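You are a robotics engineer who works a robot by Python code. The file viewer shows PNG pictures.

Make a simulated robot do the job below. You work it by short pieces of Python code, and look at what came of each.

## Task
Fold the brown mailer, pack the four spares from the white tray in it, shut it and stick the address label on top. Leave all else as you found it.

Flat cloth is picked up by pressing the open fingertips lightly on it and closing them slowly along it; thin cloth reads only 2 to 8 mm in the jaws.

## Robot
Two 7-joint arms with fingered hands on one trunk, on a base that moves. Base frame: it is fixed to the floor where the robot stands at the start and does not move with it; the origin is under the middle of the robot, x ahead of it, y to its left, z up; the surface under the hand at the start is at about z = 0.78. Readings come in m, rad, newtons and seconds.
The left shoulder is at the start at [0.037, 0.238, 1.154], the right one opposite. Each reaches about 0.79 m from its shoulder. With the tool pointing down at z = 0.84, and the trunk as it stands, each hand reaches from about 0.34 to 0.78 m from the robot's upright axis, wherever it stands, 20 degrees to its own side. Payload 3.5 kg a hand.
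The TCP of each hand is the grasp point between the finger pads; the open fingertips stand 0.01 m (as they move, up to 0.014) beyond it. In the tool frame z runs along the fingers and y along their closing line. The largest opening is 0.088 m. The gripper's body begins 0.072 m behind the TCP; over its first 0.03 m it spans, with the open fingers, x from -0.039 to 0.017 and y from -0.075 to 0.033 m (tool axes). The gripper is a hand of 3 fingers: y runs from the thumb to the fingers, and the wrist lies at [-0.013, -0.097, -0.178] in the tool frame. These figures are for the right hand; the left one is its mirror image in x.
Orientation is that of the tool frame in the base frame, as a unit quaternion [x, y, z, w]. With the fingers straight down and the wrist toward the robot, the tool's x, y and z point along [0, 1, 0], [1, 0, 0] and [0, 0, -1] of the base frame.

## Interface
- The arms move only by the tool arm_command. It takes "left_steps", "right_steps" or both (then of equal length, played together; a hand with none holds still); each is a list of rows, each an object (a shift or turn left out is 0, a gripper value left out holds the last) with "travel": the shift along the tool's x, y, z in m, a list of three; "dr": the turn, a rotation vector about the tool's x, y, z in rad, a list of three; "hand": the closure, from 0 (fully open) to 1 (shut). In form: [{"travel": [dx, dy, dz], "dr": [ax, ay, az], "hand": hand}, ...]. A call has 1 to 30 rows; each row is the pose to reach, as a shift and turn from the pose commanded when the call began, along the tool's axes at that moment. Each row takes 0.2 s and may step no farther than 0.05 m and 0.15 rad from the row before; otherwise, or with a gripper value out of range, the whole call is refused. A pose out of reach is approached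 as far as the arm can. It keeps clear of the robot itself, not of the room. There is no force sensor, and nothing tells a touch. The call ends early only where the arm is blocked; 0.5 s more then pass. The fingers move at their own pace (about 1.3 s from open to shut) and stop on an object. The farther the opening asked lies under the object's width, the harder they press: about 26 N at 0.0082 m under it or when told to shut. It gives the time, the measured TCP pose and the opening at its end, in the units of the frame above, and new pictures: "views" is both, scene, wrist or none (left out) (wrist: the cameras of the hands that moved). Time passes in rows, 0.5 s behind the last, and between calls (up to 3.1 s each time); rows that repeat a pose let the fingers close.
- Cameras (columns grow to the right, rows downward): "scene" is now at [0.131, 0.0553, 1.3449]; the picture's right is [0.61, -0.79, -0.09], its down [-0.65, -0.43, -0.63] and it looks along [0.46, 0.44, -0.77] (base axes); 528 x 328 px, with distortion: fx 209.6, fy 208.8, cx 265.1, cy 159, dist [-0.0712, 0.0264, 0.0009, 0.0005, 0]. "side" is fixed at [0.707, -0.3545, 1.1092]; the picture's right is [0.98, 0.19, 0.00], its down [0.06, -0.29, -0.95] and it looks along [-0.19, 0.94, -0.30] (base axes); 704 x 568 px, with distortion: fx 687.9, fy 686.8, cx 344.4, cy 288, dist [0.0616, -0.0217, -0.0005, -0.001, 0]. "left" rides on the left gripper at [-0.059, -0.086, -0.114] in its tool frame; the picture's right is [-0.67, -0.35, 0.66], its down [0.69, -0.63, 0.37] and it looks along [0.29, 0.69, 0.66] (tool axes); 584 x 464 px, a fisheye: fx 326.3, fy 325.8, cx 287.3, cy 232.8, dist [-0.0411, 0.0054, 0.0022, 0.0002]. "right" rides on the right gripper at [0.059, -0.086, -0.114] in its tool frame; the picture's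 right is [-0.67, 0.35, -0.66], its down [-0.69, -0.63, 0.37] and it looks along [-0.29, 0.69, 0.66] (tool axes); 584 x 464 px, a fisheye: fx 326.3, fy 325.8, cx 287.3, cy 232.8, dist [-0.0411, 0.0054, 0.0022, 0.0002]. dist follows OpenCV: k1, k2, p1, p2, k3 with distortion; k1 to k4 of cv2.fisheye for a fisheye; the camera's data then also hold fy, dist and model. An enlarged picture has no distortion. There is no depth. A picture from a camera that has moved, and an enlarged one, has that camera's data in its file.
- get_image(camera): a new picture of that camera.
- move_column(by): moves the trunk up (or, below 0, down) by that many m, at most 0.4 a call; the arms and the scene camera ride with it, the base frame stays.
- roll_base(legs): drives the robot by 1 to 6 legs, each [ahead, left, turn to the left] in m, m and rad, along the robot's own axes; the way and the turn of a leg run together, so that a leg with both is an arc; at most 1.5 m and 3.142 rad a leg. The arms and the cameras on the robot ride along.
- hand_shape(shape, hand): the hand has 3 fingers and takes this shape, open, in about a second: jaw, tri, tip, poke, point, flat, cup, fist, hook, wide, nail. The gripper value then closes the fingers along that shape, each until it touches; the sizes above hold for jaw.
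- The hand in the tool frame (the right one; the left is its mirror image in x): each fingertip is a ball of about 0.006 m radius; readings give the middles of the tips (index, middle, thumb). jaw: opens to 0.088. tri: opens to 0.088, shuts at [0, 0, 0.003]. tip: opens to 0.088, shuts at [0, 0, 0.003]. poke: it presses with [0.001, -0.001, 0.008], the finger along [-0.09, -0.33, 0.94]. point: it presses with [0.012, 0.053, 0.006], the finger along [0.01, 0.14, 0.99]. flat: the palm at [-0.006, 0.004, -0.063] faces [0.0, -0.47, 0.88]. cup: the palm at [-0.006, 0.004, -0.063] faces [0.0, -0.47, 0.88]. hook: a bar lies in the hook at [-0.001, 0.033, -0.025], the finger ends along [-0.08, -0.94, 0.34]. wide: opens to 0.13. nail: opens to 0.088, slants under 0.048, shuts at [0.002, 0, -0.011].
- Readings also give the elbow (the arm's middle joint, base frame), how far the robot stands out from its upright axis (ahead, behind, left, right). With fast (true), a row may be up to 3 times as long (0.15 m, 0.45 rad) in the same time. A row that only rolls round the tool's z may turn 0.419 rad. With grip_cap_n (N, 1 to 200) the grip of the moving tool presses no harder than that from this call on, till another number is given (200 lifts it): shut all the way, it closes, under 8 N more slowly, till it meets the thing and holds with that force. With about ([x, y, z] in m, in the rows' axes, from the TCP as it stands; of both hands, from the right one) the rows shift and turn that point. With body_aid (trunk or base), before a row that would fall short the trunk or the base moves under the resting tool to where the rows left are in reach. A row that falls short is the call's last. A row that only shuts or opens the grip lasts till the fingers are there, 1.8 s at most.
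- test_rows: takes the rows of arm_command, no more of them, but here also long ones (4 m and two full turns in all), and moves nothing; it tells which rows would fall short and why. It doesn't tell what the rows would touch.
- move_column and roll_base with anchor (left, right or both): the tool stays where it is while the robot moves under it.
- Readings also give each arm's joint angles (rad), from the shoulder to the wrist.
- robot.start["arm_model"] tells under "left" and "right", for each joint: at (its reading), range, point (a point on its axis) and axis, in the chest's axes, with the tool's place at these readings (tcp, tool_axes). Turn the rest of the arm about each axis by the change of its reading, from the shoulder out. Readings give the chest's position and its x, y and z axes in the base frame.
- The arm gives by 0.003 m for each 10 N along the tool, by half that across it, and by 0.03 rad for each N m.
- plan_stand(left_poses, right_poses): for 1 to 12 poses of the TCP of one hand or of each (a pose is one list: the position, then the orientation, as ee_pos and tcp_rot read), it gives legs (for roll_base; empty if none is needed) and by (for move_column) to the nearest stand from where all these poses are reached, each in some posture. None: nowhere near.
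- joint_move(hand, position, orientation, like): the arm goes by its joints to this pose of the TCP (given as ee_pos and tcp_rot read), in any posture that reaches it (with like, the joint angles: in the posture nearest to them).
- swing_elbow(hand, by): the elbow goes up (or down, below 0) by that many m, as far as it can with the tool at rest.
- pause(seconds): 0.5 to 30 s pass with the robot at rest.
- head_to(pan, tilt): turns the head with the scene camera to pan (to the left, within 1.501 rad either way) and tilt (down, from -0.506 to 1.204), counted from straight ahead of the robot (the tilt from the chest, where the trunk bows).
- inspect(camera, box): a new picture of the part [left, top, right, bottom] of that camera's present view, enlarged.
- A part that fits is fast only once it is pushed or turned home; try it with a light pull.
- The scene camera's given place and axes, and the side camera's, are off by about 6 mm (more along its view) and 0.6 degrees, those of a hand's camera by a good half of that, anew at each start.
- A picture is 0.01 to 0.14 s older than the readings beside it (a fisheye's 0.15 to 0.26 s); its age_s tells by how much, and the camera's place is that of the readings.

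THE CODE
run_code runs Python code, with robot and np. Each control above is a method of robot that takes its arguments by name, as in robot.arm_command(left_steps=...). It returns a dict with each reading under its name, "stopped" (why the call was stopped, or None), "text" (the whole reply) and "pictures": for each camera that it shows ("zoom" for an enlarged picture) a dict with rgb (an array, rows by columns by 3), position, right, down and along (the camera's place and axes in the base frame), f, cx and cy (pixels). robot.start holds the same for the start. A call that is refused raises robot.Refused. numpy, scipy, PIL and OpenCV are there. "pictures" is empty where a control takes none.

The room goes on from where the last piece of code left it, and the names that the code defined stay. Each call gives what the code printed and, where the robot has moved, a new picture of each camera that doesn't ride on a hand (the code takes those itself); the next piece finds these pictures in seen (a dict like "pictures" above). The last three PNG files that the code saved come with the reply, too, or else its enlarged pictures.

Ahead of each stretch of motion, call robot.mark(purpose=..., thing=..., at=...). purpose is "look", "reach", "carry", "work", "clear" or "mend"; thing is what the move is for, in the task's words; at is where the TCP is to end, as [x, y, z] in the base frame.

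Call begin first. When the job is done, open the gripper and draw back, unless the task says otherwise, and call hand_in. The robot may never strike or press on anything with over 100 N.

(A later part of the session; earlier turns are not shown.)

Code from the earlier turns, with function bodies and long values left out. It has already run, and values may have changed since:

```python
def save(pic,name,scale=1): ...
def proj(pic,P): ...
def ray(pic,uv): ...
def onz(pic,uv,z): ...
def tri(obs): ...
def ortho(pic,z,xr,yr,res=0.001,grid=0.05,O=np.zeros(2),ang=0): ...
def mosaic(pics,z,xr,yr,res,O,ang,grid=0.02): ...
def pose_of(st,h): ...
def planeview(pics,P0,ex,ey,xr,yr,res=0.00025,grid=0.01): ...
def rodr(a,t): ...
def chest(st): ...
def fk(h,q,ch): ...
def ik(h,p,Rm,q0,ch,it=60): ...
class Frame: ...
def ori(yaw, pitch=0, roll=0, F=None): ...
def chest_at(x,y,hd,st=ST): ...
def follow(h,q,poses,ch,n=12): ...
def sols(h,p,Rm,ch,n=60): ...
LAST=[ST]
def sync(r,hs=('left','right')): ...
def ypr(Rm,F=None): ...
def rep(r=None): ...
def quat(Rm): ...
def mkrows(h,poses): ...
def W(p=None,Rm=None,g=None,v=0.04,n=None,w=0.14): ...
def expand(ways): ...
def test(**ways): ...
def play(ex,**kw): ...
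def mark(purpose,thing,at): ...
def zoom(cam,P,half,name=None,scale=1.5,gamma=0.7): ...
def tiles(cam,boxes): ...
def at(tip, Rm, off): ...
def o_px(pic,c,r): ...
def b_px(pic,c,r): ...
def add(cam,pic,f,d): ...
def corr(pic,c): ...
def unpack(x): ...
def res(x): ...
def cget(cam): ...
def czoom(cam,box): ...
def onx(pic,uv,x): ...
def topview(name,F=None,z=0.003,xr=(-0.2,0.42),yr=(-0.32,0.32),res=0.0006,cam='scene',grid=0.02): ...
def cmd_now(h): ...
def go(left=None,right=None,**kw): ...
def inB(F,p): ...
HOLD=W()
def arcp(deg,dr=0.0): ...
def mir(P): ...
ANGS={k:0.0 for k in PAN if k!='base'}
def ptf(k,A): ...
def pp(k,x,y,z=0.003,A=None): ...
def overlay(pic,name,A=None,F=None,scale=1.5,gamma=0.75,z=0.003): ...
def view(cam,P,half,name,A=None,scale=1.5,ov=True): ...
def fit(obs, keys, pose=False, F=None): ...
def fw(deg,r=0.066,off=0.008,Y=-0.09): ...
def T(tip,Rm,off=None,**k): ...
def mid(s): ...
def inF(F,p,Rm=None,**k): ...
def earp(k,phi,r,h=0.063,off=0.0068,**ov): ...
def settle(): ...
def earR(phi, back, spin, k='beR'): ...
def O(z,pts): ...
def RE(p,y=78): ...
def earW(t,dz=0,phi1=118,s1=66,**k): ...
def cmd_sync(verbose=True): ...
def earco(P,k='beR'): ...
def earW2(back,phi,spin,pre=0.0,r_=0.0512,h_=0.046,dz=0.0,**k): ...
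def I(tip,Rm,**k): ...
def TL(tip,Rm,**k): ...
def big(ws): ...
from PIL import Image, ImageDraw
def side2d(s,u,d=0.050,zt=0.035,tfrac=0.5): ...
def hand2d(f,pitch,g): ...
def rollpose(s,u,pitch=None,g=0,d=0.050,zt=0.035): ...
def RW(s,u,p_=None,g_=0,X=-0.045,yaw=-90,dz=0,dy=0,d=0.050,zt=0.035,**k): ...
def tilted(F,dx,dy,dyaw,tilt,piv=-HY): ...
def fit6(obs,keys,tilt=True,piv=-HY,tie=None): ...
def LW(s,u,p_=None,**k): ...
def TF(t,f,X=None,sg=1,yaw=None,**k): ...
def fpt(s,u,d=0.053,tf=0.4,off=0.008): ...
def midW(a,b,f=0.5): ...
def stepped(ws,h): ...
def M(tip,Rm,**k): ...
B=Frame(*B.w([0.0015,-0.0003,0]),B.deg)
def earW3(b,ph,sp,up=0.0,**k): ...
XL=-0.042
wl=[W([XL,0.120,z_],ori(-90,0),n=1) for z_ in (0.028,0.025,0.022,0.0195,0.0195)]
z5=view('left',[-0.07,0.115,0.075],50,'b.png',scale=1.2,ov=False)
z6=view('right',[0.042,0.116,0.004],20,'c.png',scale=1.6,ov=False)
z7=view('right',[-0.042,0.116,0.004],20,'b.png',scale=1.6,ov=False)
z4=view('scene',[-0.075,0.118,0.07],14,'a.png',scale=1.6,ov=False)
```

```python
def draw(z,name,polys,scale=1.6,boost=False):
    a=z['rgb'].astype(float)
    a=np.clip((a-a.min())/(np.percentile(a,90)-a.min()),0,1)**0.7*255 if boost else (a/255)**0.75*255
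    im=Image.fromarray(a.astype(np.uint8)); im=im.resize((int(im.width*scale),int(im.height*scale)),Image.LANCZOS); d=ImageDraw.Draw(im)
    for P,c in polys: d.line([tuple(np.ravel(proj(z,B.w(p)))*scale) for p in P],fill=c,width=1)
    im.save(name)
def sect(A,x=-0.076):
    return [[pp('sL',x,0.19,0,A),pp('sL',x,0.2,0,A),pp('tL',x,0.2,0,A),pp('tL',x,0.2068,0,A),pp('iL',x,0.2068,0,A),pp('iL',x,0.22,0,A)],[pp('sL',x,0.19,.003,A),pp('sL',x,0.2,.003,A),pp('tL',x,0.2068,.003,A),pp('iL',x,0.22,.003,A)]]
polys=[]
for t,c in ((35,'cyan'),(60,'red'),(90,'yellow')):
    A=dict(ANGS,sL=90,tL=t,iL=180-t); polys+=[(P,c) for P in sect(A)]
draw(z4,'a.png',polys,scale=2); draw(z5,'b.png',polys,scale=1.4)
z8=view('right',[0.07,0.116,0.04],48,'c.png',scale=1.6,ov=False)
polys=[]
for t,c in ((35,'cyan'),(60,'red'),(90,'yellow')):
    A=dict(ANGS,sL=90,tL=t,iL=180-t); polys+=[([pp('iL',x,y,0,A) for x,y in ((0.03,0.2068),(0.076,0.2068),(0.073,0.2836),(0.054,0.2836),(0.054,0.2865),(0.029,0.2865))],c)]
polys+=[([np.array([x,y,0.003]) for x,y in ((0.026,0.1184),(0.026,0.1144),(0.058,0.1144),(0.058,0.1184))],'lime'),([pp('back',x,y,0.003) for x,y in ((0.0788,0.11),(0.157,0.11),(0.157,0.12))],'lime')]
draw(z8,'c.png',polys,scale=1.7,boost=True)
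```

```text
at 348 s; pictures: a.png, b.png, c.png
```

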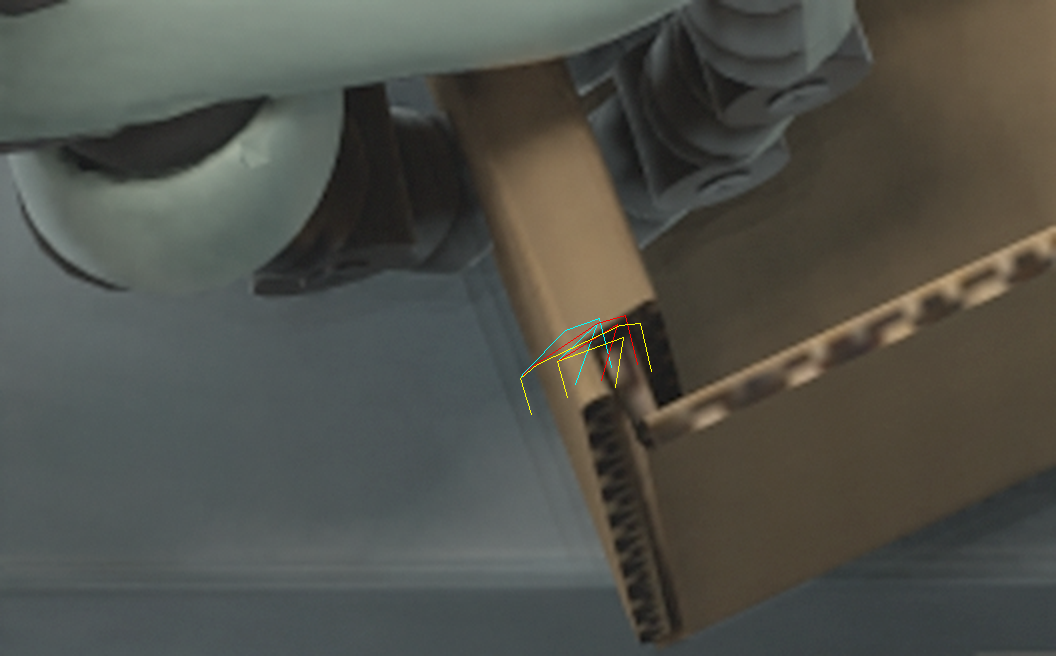

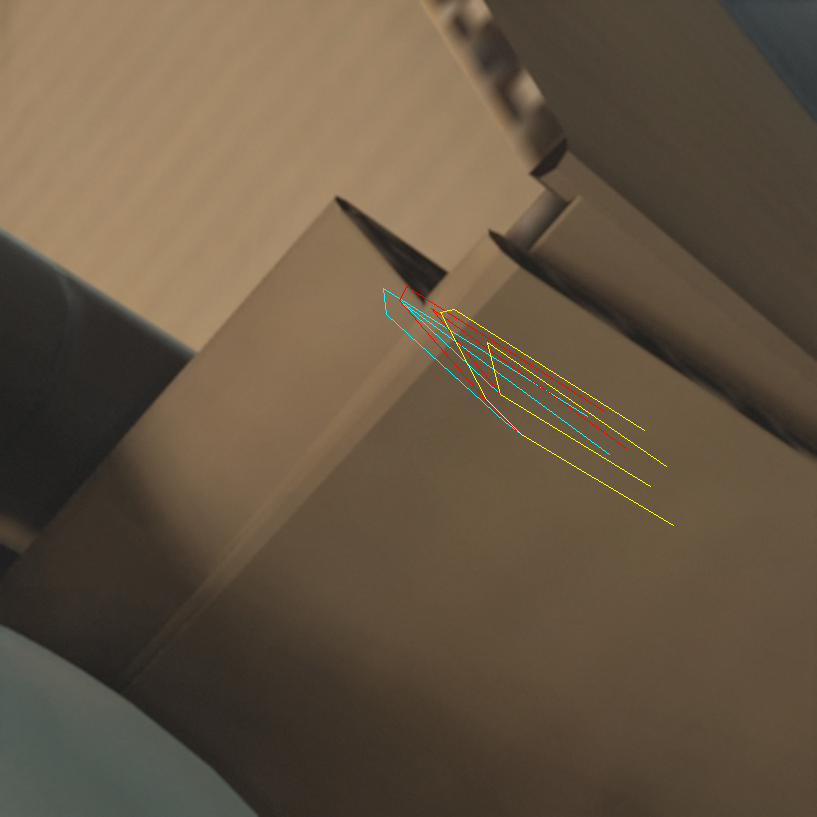

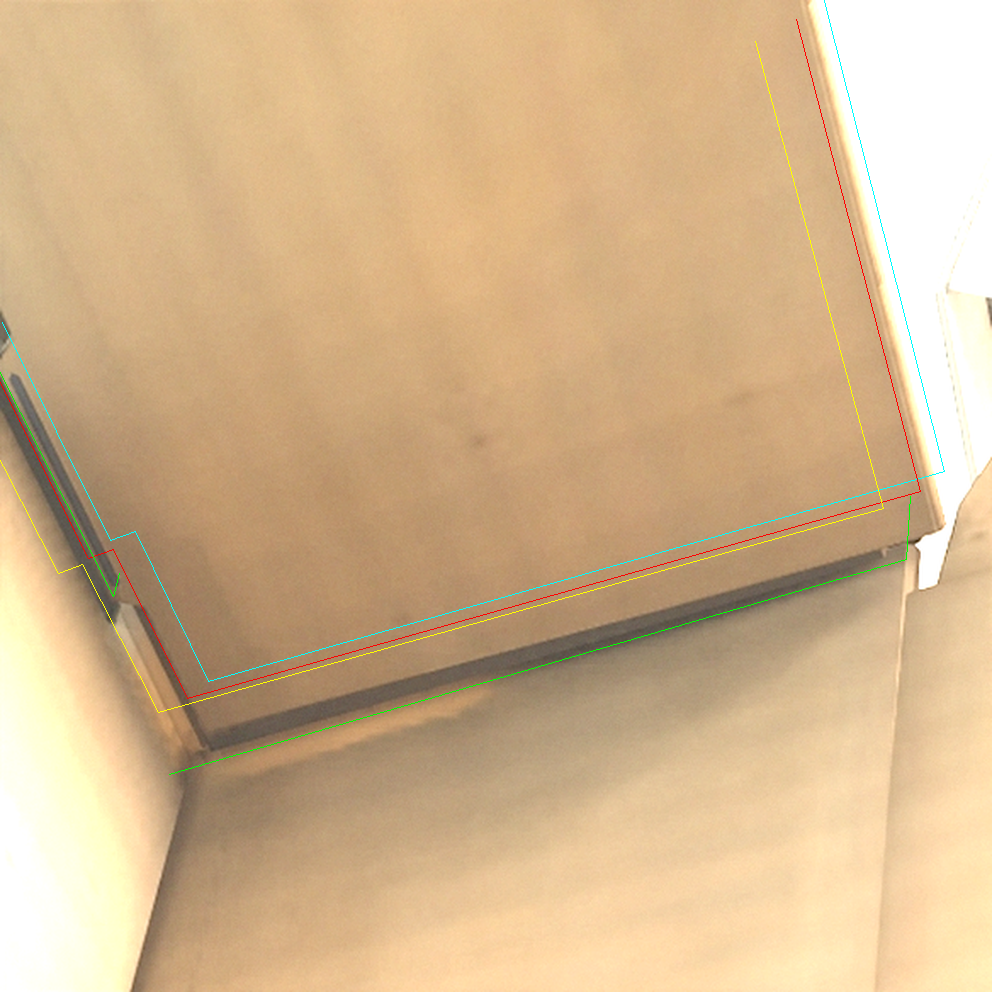

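```python
wl=[W([XL,0.1195,0.022],ori(-90,0),g=0.9,n=1)]+[W([XL,0.119,z_],ori(-90,0),n=1) for z_ in (0.022,0.019,0.016,0.013,0.013)]
mark('work','press the left inner wall of the brown mailer down into its slots',B.b(wl[-1]['p']))
r=go(left=wl,right=[HOLD])
def tabs(n1='c.png',n2='b.png',cam='right',sg=1,half=30):
    for x,n in ((0.042,n1),(-0.042,n2)):
        z=view(cam,[x,sg*0.116,0.01],half,n,scale=1.3,ov=False); draw(z,n,[],scale=1.3,boost=True)
tabs()
z5=view('left',[-0.05,0.115,0.075],90,'a.png',scale=1.3,ov=False)
```

```text
left B [-42.5 118.   14.5] ypr [-89.9  -0.    0.3] err [-0.5 -1.   1.5] [ 0.  -0.3  0.1] gap 0.0107 q [ 0.53  0.78 -0.95  2.31  1.02 -1.32  0.56]
    tipsB [[-46.7, 109.4, 10.9], [-33.6, 107.0, 12.3], [-42.7, 127.1, 13.9]] tool [[-4.2, 8.6, 3.6], [8.9, 11.1, 2.2], [-0.2, -9.1, 0.6]]
right B [  32.  -100.3   49.7] ypr [ 71.9   0.1 -22.3] err [0.2 1.1 3.7] [ 0.  -0.3 -0. ] gap 0.0 q [ 0.87  0.98 -0.98  1.92 -2.07  0.9   2.05]
    tipsB [[28.9, -94.9, 44.3], [42.6, -101.0, 50.6], [30.7, -105.9, 48.3]] tool [[6.4, 4.2, 3.2], [-9.8, 2.6, 3.0], [0.1, -5.7, 1.5]]
at 349 s; pictures: scene, side, c.png, b.png, a.png
```

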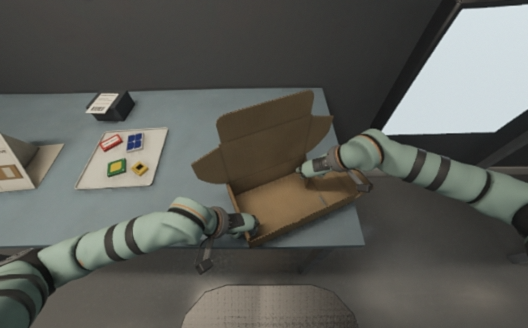

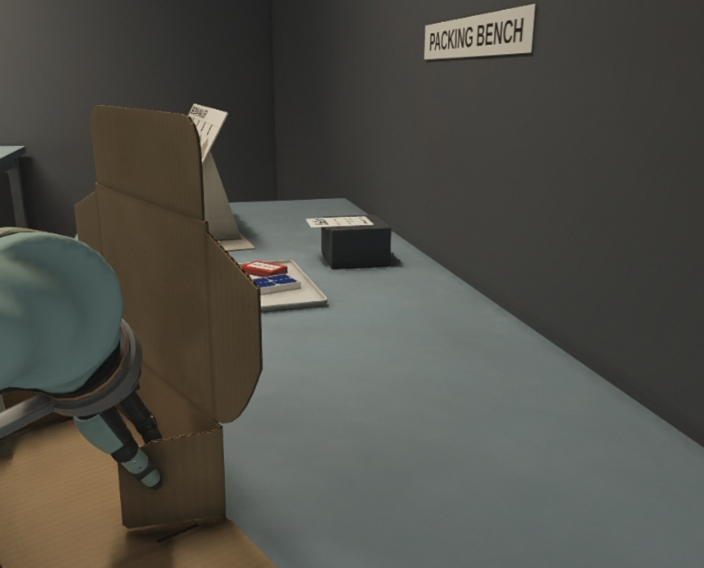

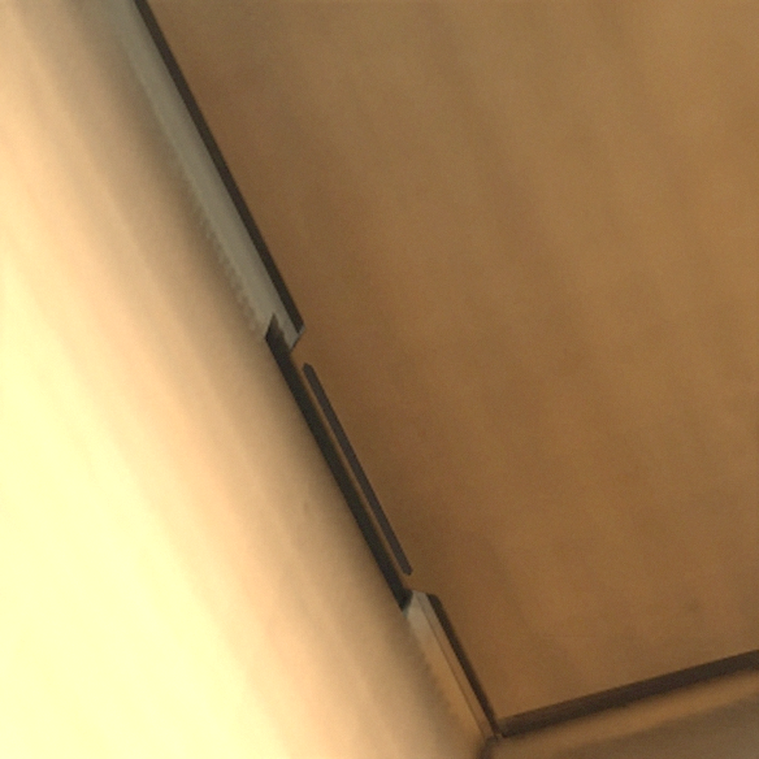

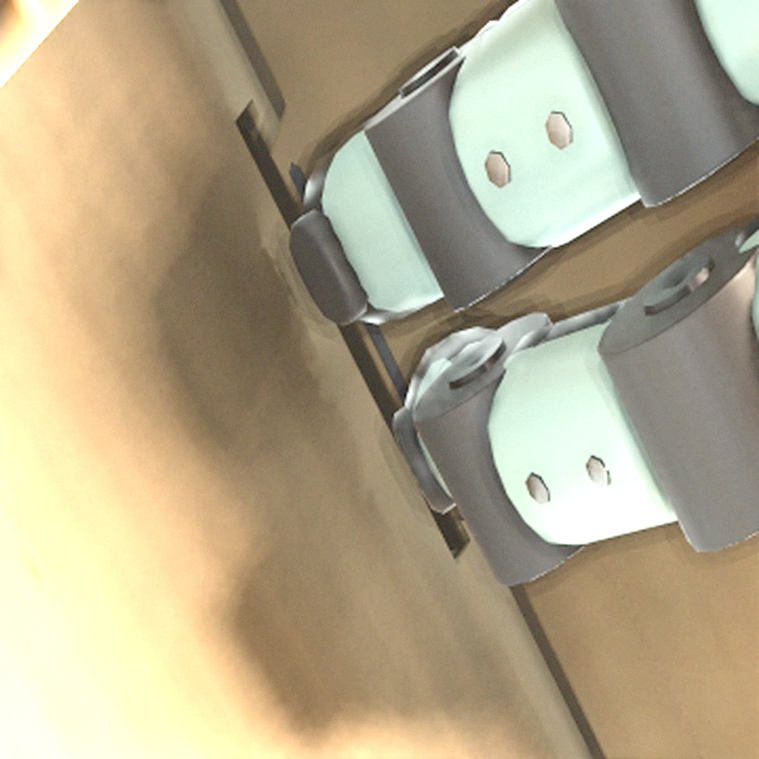

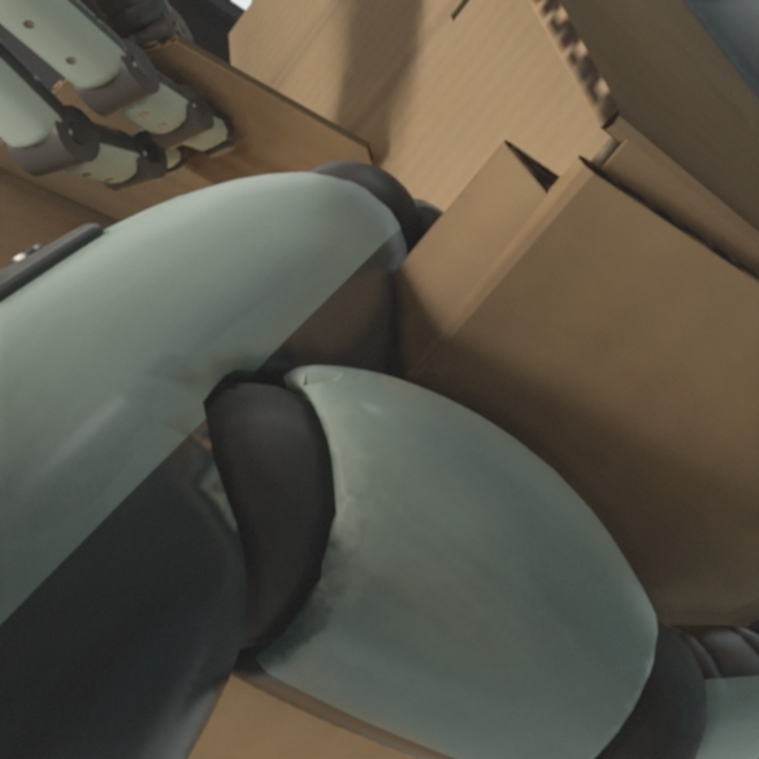

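```python
wl=[W([-0.042,0.118,0.020],ori(-90,0,-6),n=1),W([-0.041,0.118,0.026],ori(-90,0,-14),n=1),W([-0.040,0.118,0.027],ori(-90,0,-22),n=2)]+[W([-0.040,0.118,z_],ori(-90,0,-22),n=1) for z_ in (0.024,0.021,0.018,0.015,0.015)]
test(left=wl)
mark('work','press the left inner wall of the brown mailer down into its slots',B.b(wl[-1]['p']))
r=go(left=wl,right=[HOLD])
tabs()
z5=view('left',[-0.03,0.115,0.075],90,'a.png',scale=1.3,ov=False)
```

```text
TEST rows 9 every row is in reach
left fingertips at the last pose, as now bent (base frame): [[0.273, 0.141, 0.793], [0.283, 0.15, 0.789], [0.263, 0.157, 0.793]]
left B [-40.4 117.1  22. ] ypr [-90.2  -0.2 -21.2] err [-0.4 -0.9  7. ] [ 0.2 -0.8 -0.3] gap 0.0101 q [ 0.62  0.84 -0.91  2.11  1.53 -1.15  0.36]
    tipsB [[-45.4, 110.2, 21.0], [-32.9, 106.0, 16.7], [-40.6, 128.8, 20.3]] tool [[-4.3, 6.9, 2.7], [8.9, 11.1, 2.2], [0.3, -11.7, 1.7]]
right B [ 31.9 -99.8  49.6] ypr [ 71.9   0.1 -22.4] err [-0.   1.6  3.6] [-0.1 -0.4 -0. ] gap 0.0 q [ 0.87  0.98 -0.98  1.91 -2.07  0.9   2.05]
    tipsB [[28.7, -94.4, 44.2], [42.4, -100.5, 50.6], [30.6, -105.4, 48.2]] tool [[6.4, 4.2, 3.2], [-9.8, 2.6, 3.0], [0.1, -5.7, 1.5]]
at 351 s; pictures: scene, side, c.png, b.png, a.png
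```

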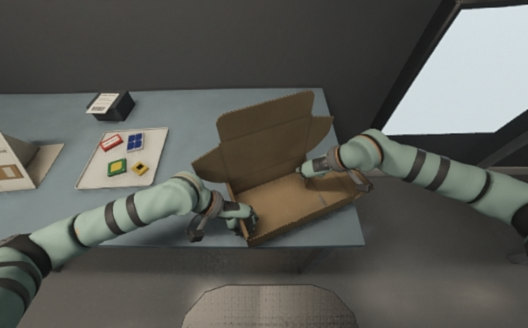

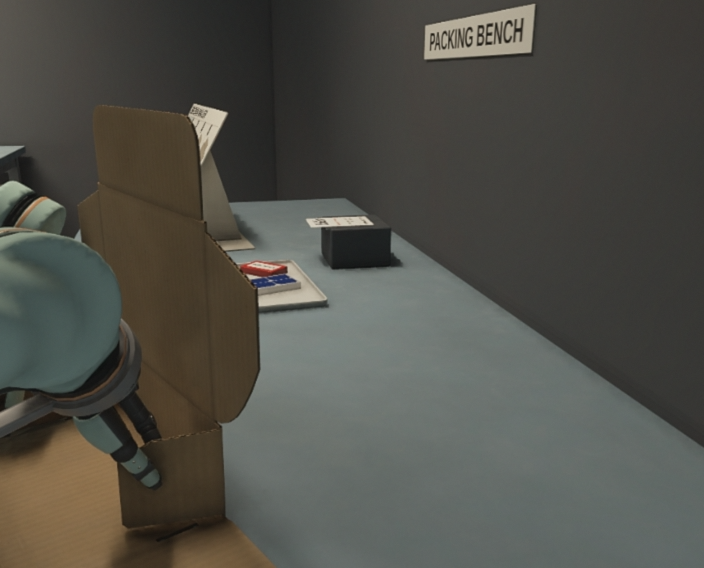

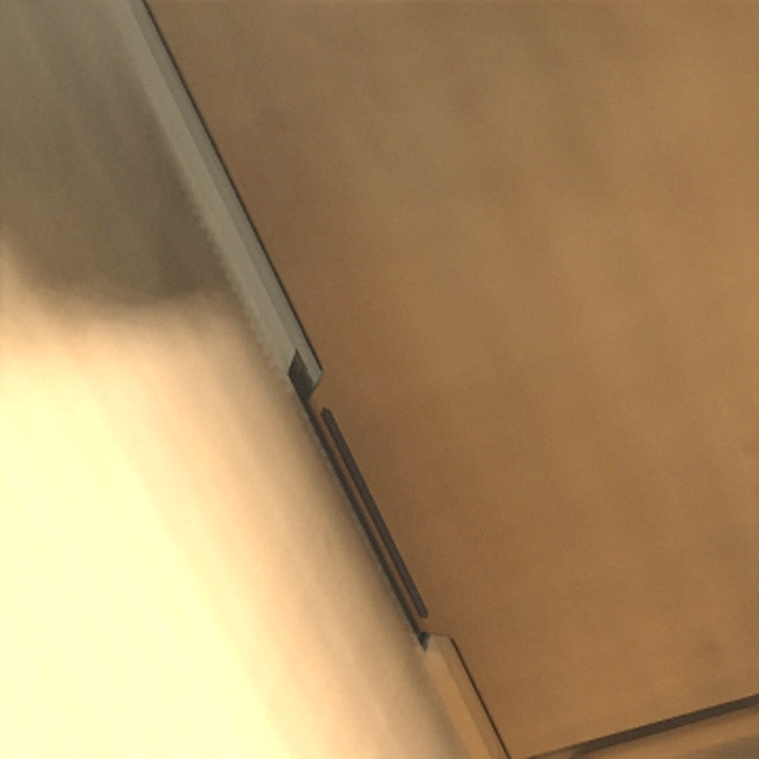

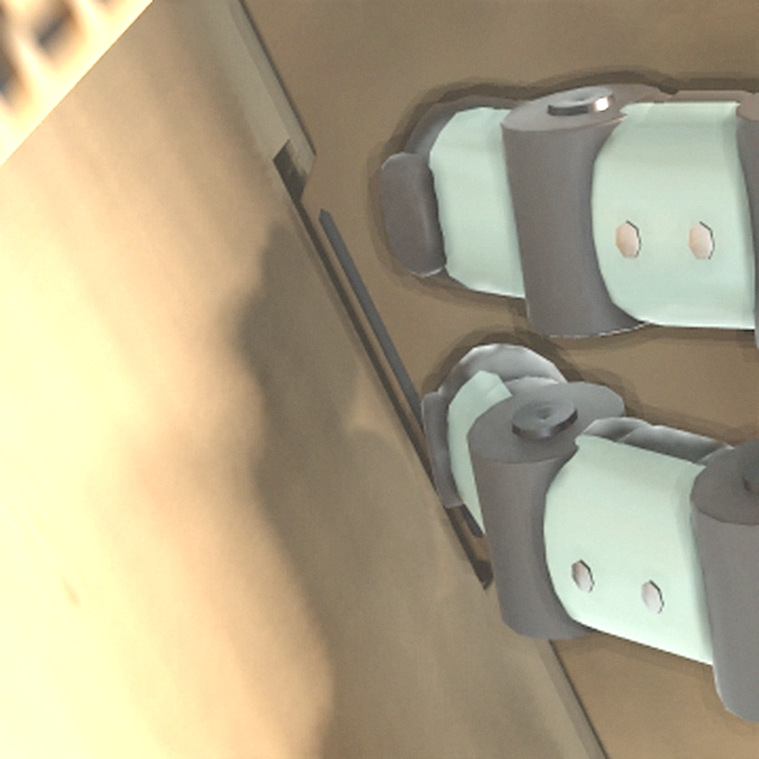

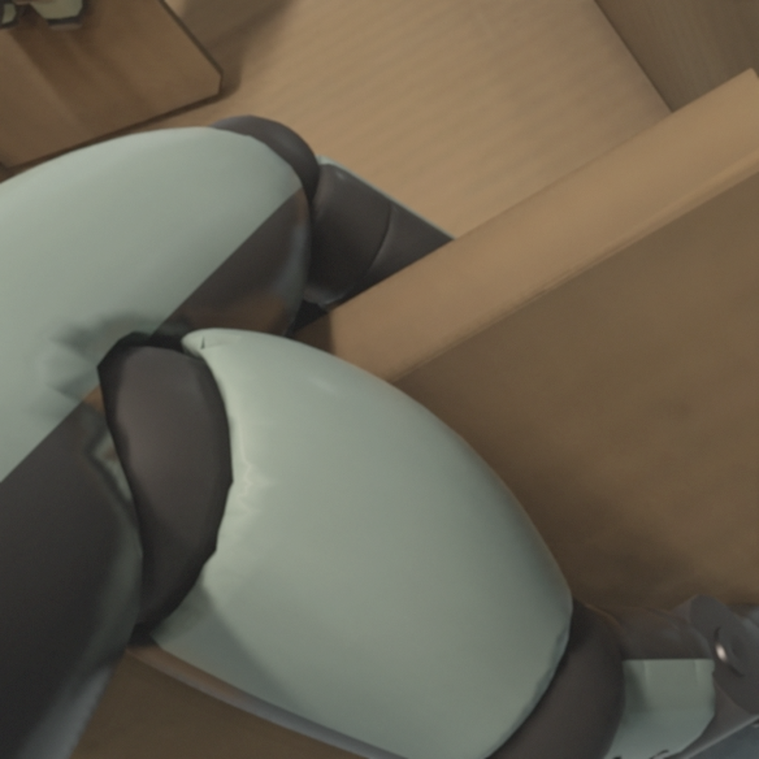

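```python
wl=[W([-0.040,0.117,z_],ori(-90,0,-22),n=1) for z_ in (0.012,0.009,0.007,0.007)]
r=go(left=wl,right=[HOLD])
tabs()
z5=view('scene',[-0.06,0.115,0.075],30,'a.png',scale=1.6,ov=False)
```

```text
left B [-39.3 115.6  17. ] ypr [-90.3  -0.1 -20.2] err [ 0.7 -1.4 10. ] [ 0.1 -1.8 -0.4] gap 0.0088 q [ 0.61  0.83 -0.91  2.1   1.51 -1.14  0.36]
    tipsB [[-44.6, 109.8, 15.9], [-32.6, 104.8, 10.8], [-40.4, 129.7, 14.4]] tool [[-4.6, 5.8, 2.8], [8.5, 10.7, 3.5], [-0.2, -14.1, 2.9]]
right B [  31.6 -100.    49.5] ypr [ 72.    0.1 -22.3] err [-0.3  1.4  3.5] [-0.  -0.3  0.1] gap 0.0 q [ 0.87  0.98 -0.98  1.91 -2.07  0.9   2.05]
    tipsB [[28.5, -94.6, 44.1], [42.2, -100.7, 50.4], [30.3, -105.6, 48.1]] tool [[6.4, 4.2, 3.2], [-9.8, 2.6, 3.0], [0.1, -5.7, 1.5]]
at 353 s; pictures: scene, side, c.png, b.png, a.png
```

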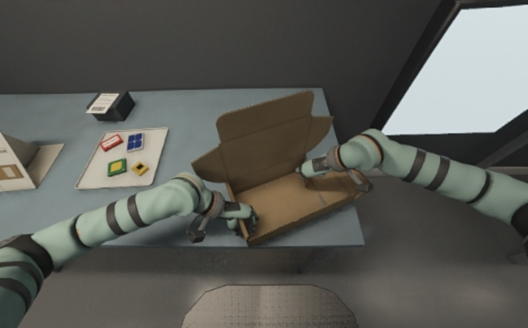

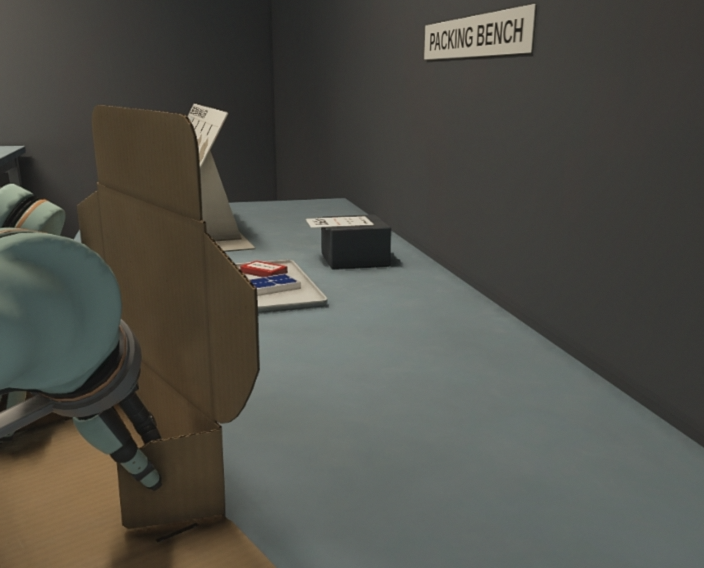

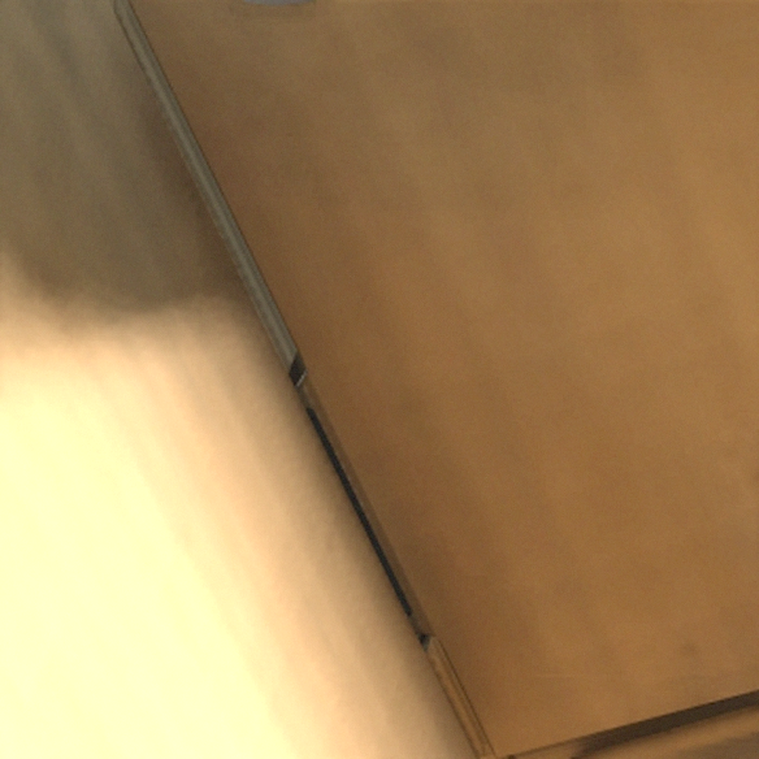

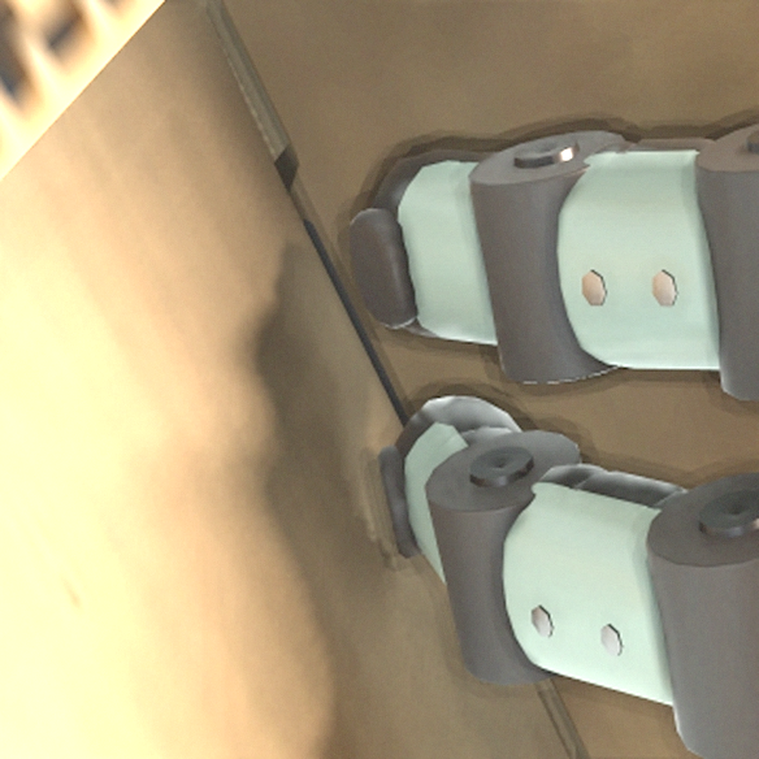

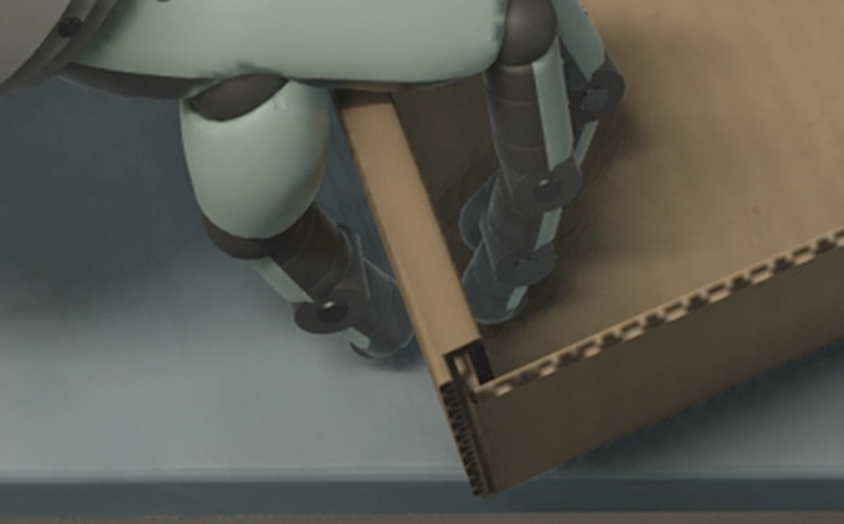

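```python
print(r['text'][:1500] if r and 'text' in r else r); print([k for k in LAST[0].keys()])
z6=view('right',[0.042,0.116,0.004],12,'c.png',scale=1.6,ov=False); draw(z6,'c.png',[],boost=True)
z5=view('left',[-0.075,0.118,0.077],40,'a.png',scale=1.3,ov=False)
```

```text
clock: 352.7
left_ee_pos: [0.272, 0.1507, 0.796]
left_tcp_rot: [0.898, 0.404, -0.16, 0.071]
left_finger_gap: 0.0088
left_shape: jaw
left_fingertips: [[-0.0046, 0.0058, 0.0028], [0.0085, 0.0107, 0.0035], [-0.0002, -0.0141, 0.0029]]
left_joint angles: [0.614, 0.834, -0.913, 2.105, 1.506, -1.145, 0.356]
left_elbow: [0.0206, 0.4488, 0.961]
right_ee_pos: [0.4809, 0.062, 0.8285]
right_tcp_rot: [-0.261, 0.946, 0.052, 0.186]
right_finger_gap: 0.0
right_shape: jaw
right_fingertips: [[0.0064, 0.0042, 0.0032], [-0.0098, 0.0026, 0.003], [0.0001, -0.0057, 0.0015]]
right_joint angles: [0.873, 0.981, -0.981, 1.911, -2.068, 0.901, 2.046]
right_elbow: [0.4257, -0.3302, 1.0296]
left joints allow a turn about the tool's z of: [4.538, -1.571]
right joints allow a turn about the tool's z of: [0.698, -4.014]
trunk travel left (down, up): [-0.226, 0.229]
robot x, y, heading: [0.0115, -0.0291, 0.43]
stands out: [0.486, 0.264, 0.5, 0.515]
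chest position: [0.0212, -0.0268, 1.1486]
chest axes: [[0.9008, 0.4114, -0.1389], [-0.4153, 0.9097, 0.0007], [0.1266, 0.0571, 0.9903]]
head pan, tilt: [0.0, 0.799]
['stopped', 'text', 'clock', 'left_ee_pos', 'left_tcp_rot', 'left_finger_gap', 'left_shape', 'left_fingertips', 'left_joint angles', 'left_elbow', 'right_ee_pos', 'right_tcp_rot', 'right_finger_gap', 'right_shape', 'right_fingertips', 'right_joint angles', 'right_elbow', "left joints allow a turn about the tool's z of", "right joints allow a turn about the tool's z of", 'trunk travel left (down, up)', 'robot x, y, heading', 'stands out', 'chest position', 'chest axes', 'head pan, tilt', 'pictures']
at 353 s; pictures: c.png, a.png
```

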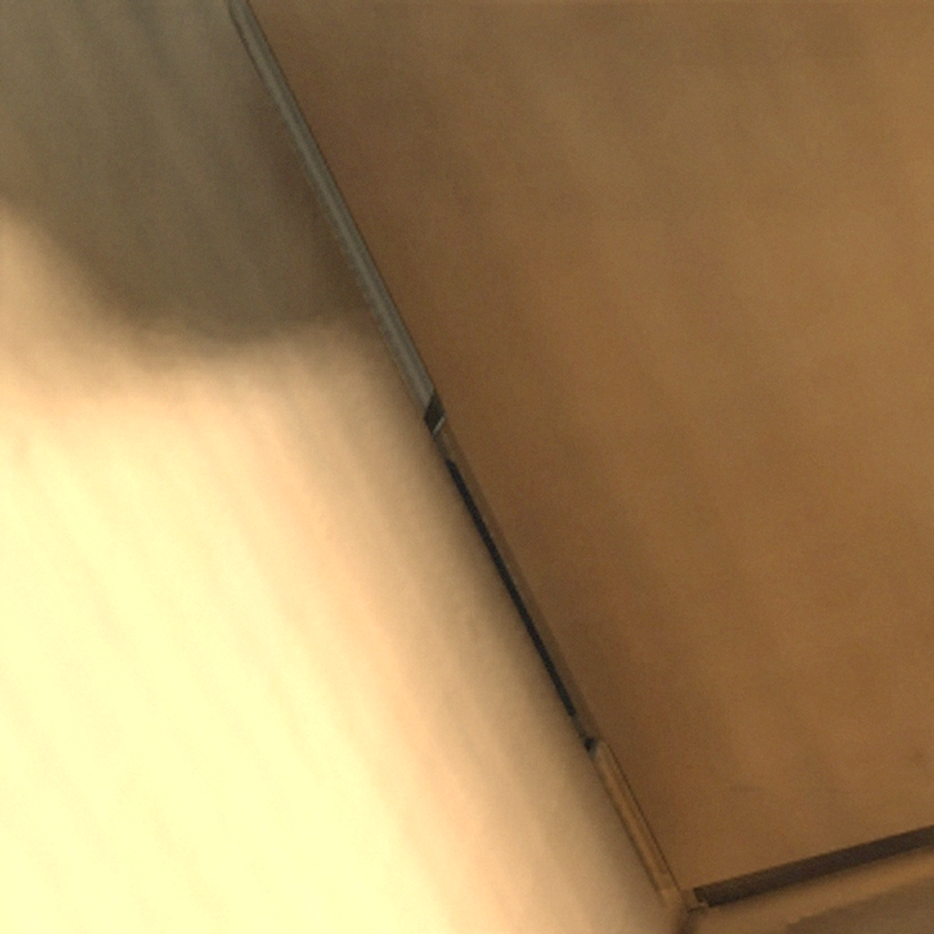

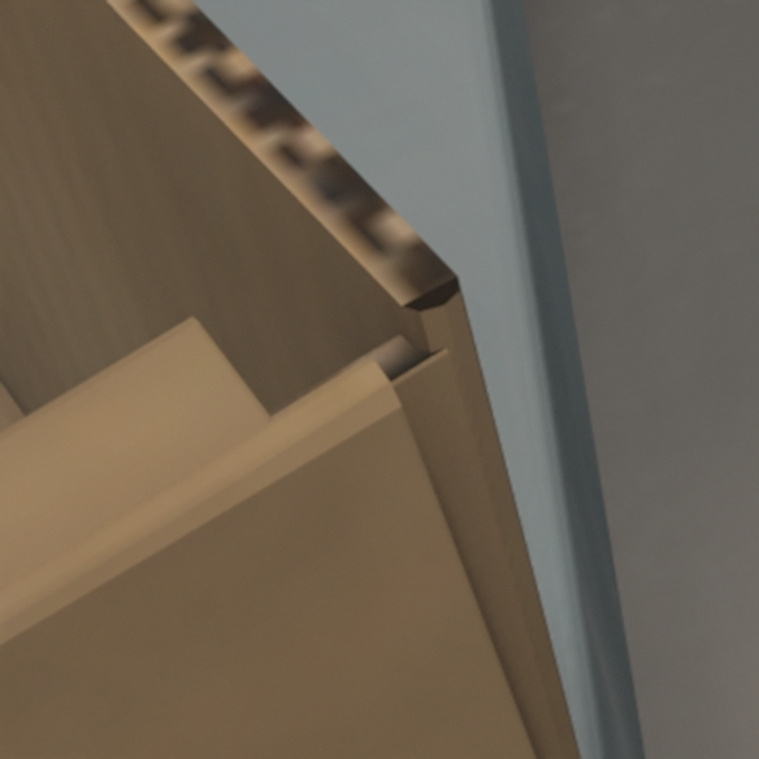

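```python
wl=[W([-0.040,0.117,z_],ori(-90,0,-22),n=1) for z_ in (0.005,0.003,0.003)]
r=go(left=wl,right=[HOLD])
z6=view('right',[0.042,0.116,0.004],12,'a.png',scale=1.4,ov=False); draw(z6,'a.png',[],scale=1.4,boost=True)
mark('clear','left side wall of the brown mailer',[-0.04,0.117,0.035])
wl=[W([-0.040,0.117,z_],ori(-90,0,-22),n=1) for z_ in (0.010,0.017)]+[W([-0.040,0.117,0.019],ori(-90,0,-22),g=0.7,n=1),W([-0.040,0.117,0.032],ori(-90,0,-18),n=2)]
r=go(left=wl,right=[HOLD]); settle()
z6=view('right',[0.042,0.116,0.004],12,'b.png',scale=1.4,ov=False); draw(z6,'b.png',[],scale=1.4,boost=True)
z6=view('right',[0.0,0.116,0.03],70,'c.png',scale=1.6,ov=False)
```

```text
left B [-38.6 113.9  15.6] ypr [-90.3   0.1 -20.3] err [ 1.4 -3.1 12.6] [-0.1 -1.7 -0.3] gap 0.007 q [ 0.61  0.83 -0.91  2.1   1.51 -1.14  0.35]
    tipsB [[-43.9, 108.1, 14.6], [-31.0, 103.5, 10.7], [-39.4, 128.0, 12.9]] tool [[-4.6, 5.8, 2.8], [8.9, 10.3, 2.0], [0.1, -14.1, 2.8]]
right B [  32.1 -100.6   48.6] ypr [ 72.    0.1 -22.3] err [0.2 0.9 2.6] [-0.  -0.3  0.1] gap 0.0 q [ 0.87  0.98 -0.98  1.91 -2.07  0.9   2.04]
    tipsB [[28.9, -95.1, 43.2], [42.6, -101.2, 49.5], [30.8, -106.1, 47.2]] tool [[6.4, 4.2, 3.2], [-9.8, 2.6, 3.0], [0.1, -5.7, 1.5]]
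left B [-40.6 116.   32.5] ypr [-89.6  -0.2 -18. ] err [-0.6 -1.   0.5] [0.1 0.  0.4] gap 0.0253 q [ 0.62  0.84 -0.9   2.18  1.46 -1.19  0.45]
    tipsB [[-46.5, 97.0, 31.7], [-32.9, 97.1, 27.1], [-41.9, 135.8, 30.2]] tool [[-5.5, 19.0, 2.6], [8.8, 19.0, 2.8], [-0.4, -19.8, 2.6]]
right B [ 31.4 -99.   49.7] ypr [ 72.    0.  -22.4] err [-0.5  2.4  3.7] [-0.1 -0.4  0.1] gap 0.0 q [ 0.87  0.98 -0.98  1.92 -2.07  0.9   2.05]
    tipsB [[28.3, -93.6, 44.3], [41.9, -99.7, 50.7], [30.1, -104.6, 48.3]] tool [[6.4, 4.2, 3.2], [-9.8, 2.6, 3.0], [0.1, -5.7, 1.5]]
left B [-40.6 116.   32.3] ypr [-89.7  -0.2 -18.1] err [-0.6 -1.   0.3] [0.2 0.1 0.3] gap 0.0254 q [ 0.62  0.84 -0.9   2.18  1.46 -1.19  0.45]
    tipsB [[-46.5, 97.0, 31.5], [-33.0, 97.1, 26.8], [-41.9, 135.8, 30.0]] tool [[-5.5, 19.0, 2.6], [8.8, 19.0, 2.8], [-0.4, -19.8, 2.6]]
right B [ 31.4 -99.   49.7] ypr [ 72.    0.  -22.4] err [-0.5  2.4  3.7] [-0.1 -0.4  0.1] gap 0.0 q [ 0.87  0.98 -0.98  1.92 -2.07  0.9   2.05]
    tipsB [[28.3, -93.6, 44.3], [41.9, -99.7, 50.7], [30.1, -104.6, 48.3]] tool [[6.4, 4.2, 3.2], [-9.8, 2.6, 3.0], [0.1, -5.7, 1.5]]
at 356 s; pictures: scene, side, a.png, b.png, c.png
```

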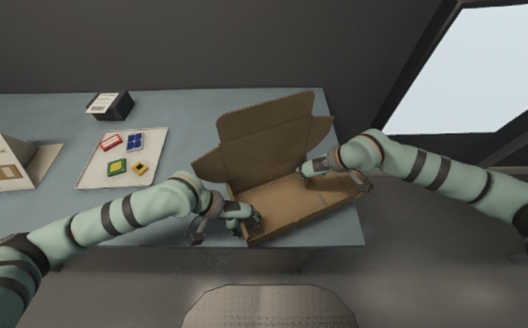

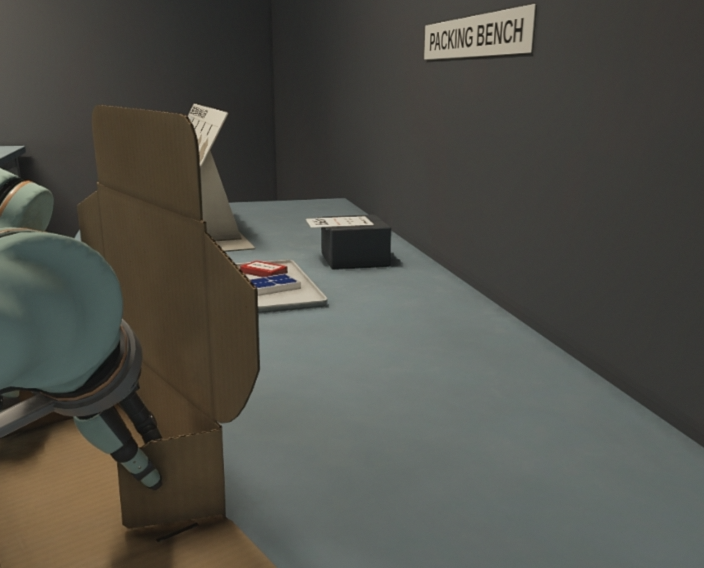

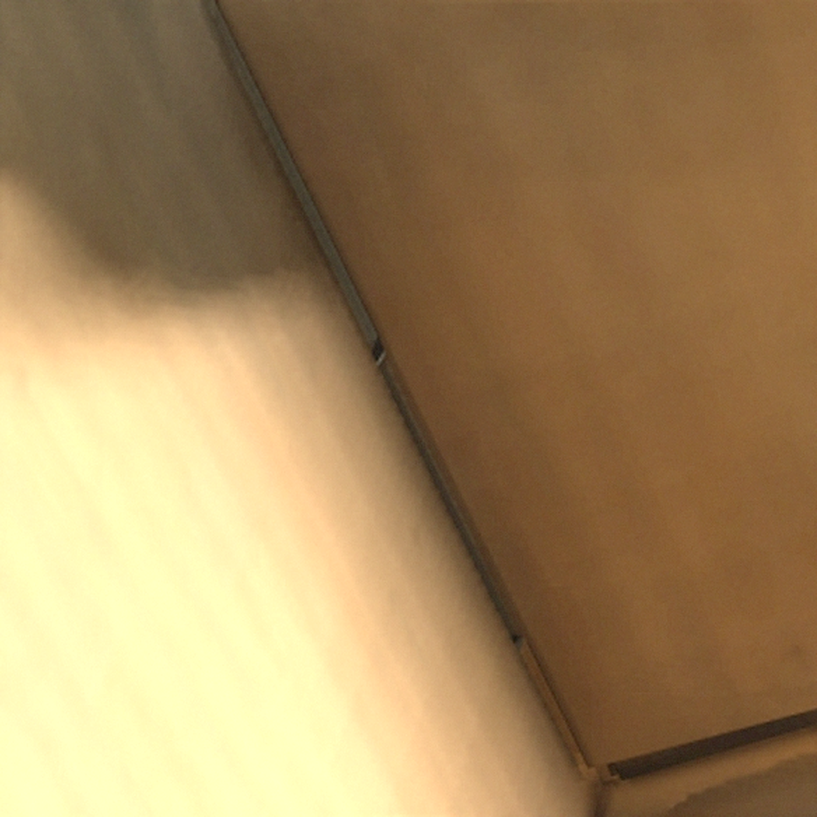

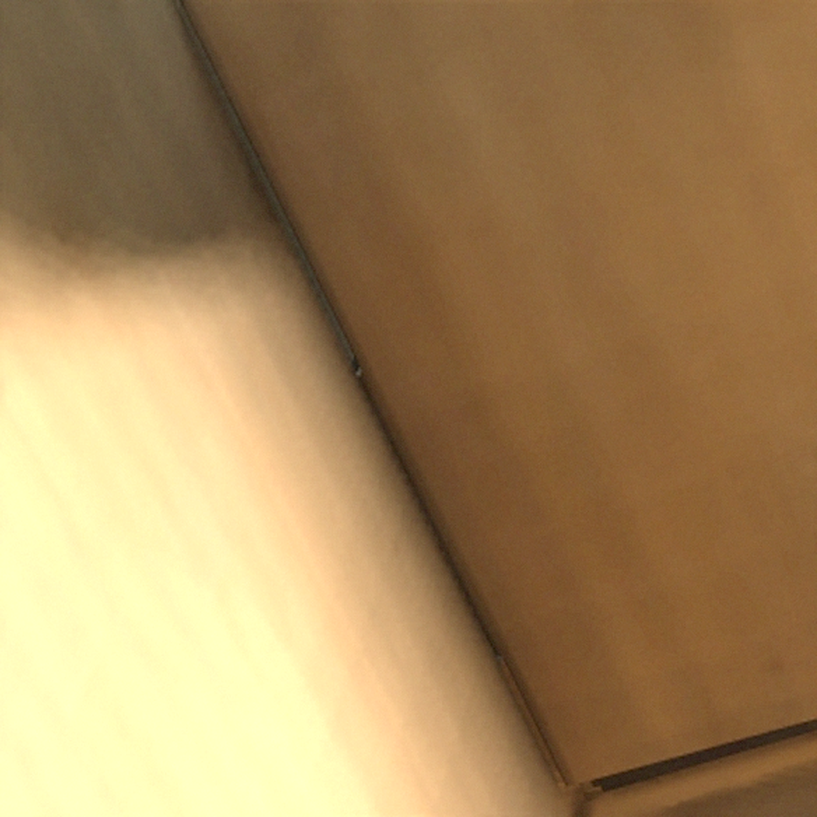

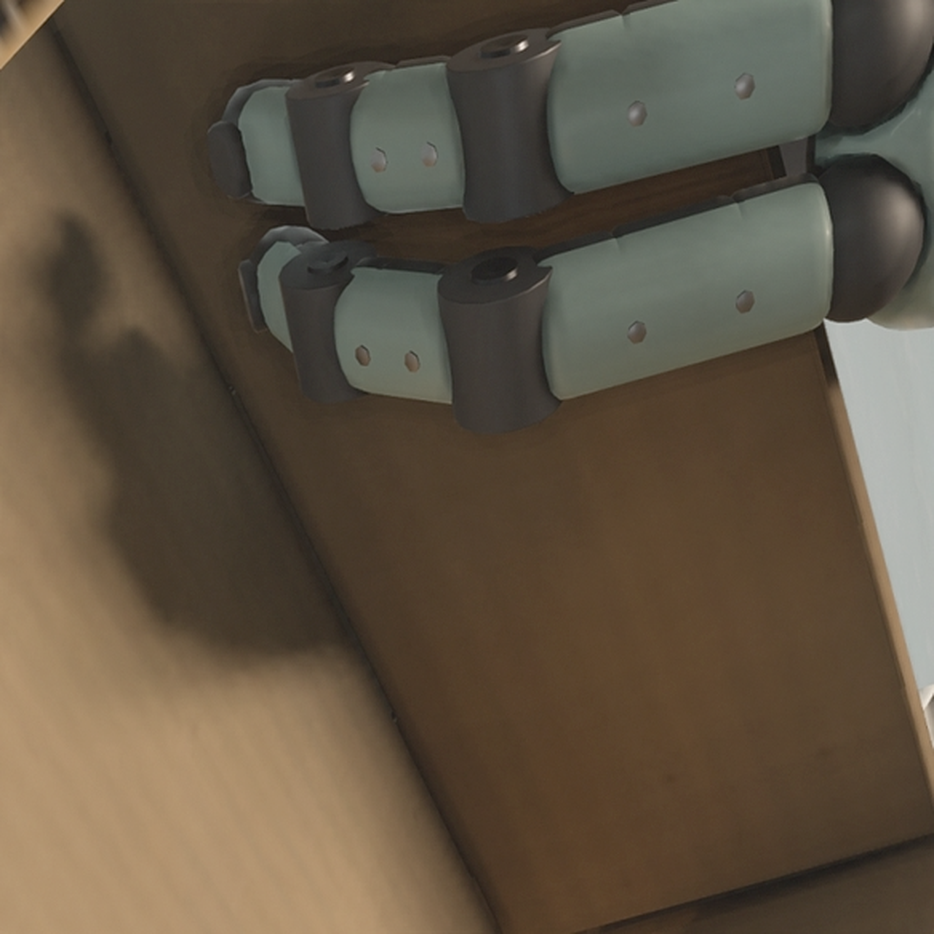

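```python
ANGS.update(sL=90,tL=88,iL=92,feL=90,beL=90,front=86.5,back=88)
z1=cget('side'); z1['scale']=1
z3=view('scene',[0.0,-0.02,0.04],90,'a.png',scale=2)
zr=cget('right'); zr['scale']=1.5; overlay(zr,'b.png')
z2=view('side',[0.0,-0.12,0.02],150,'c.png',scale=1.3)
```

```text
at 356 s; pictures: a.png, b.png, c.png
```

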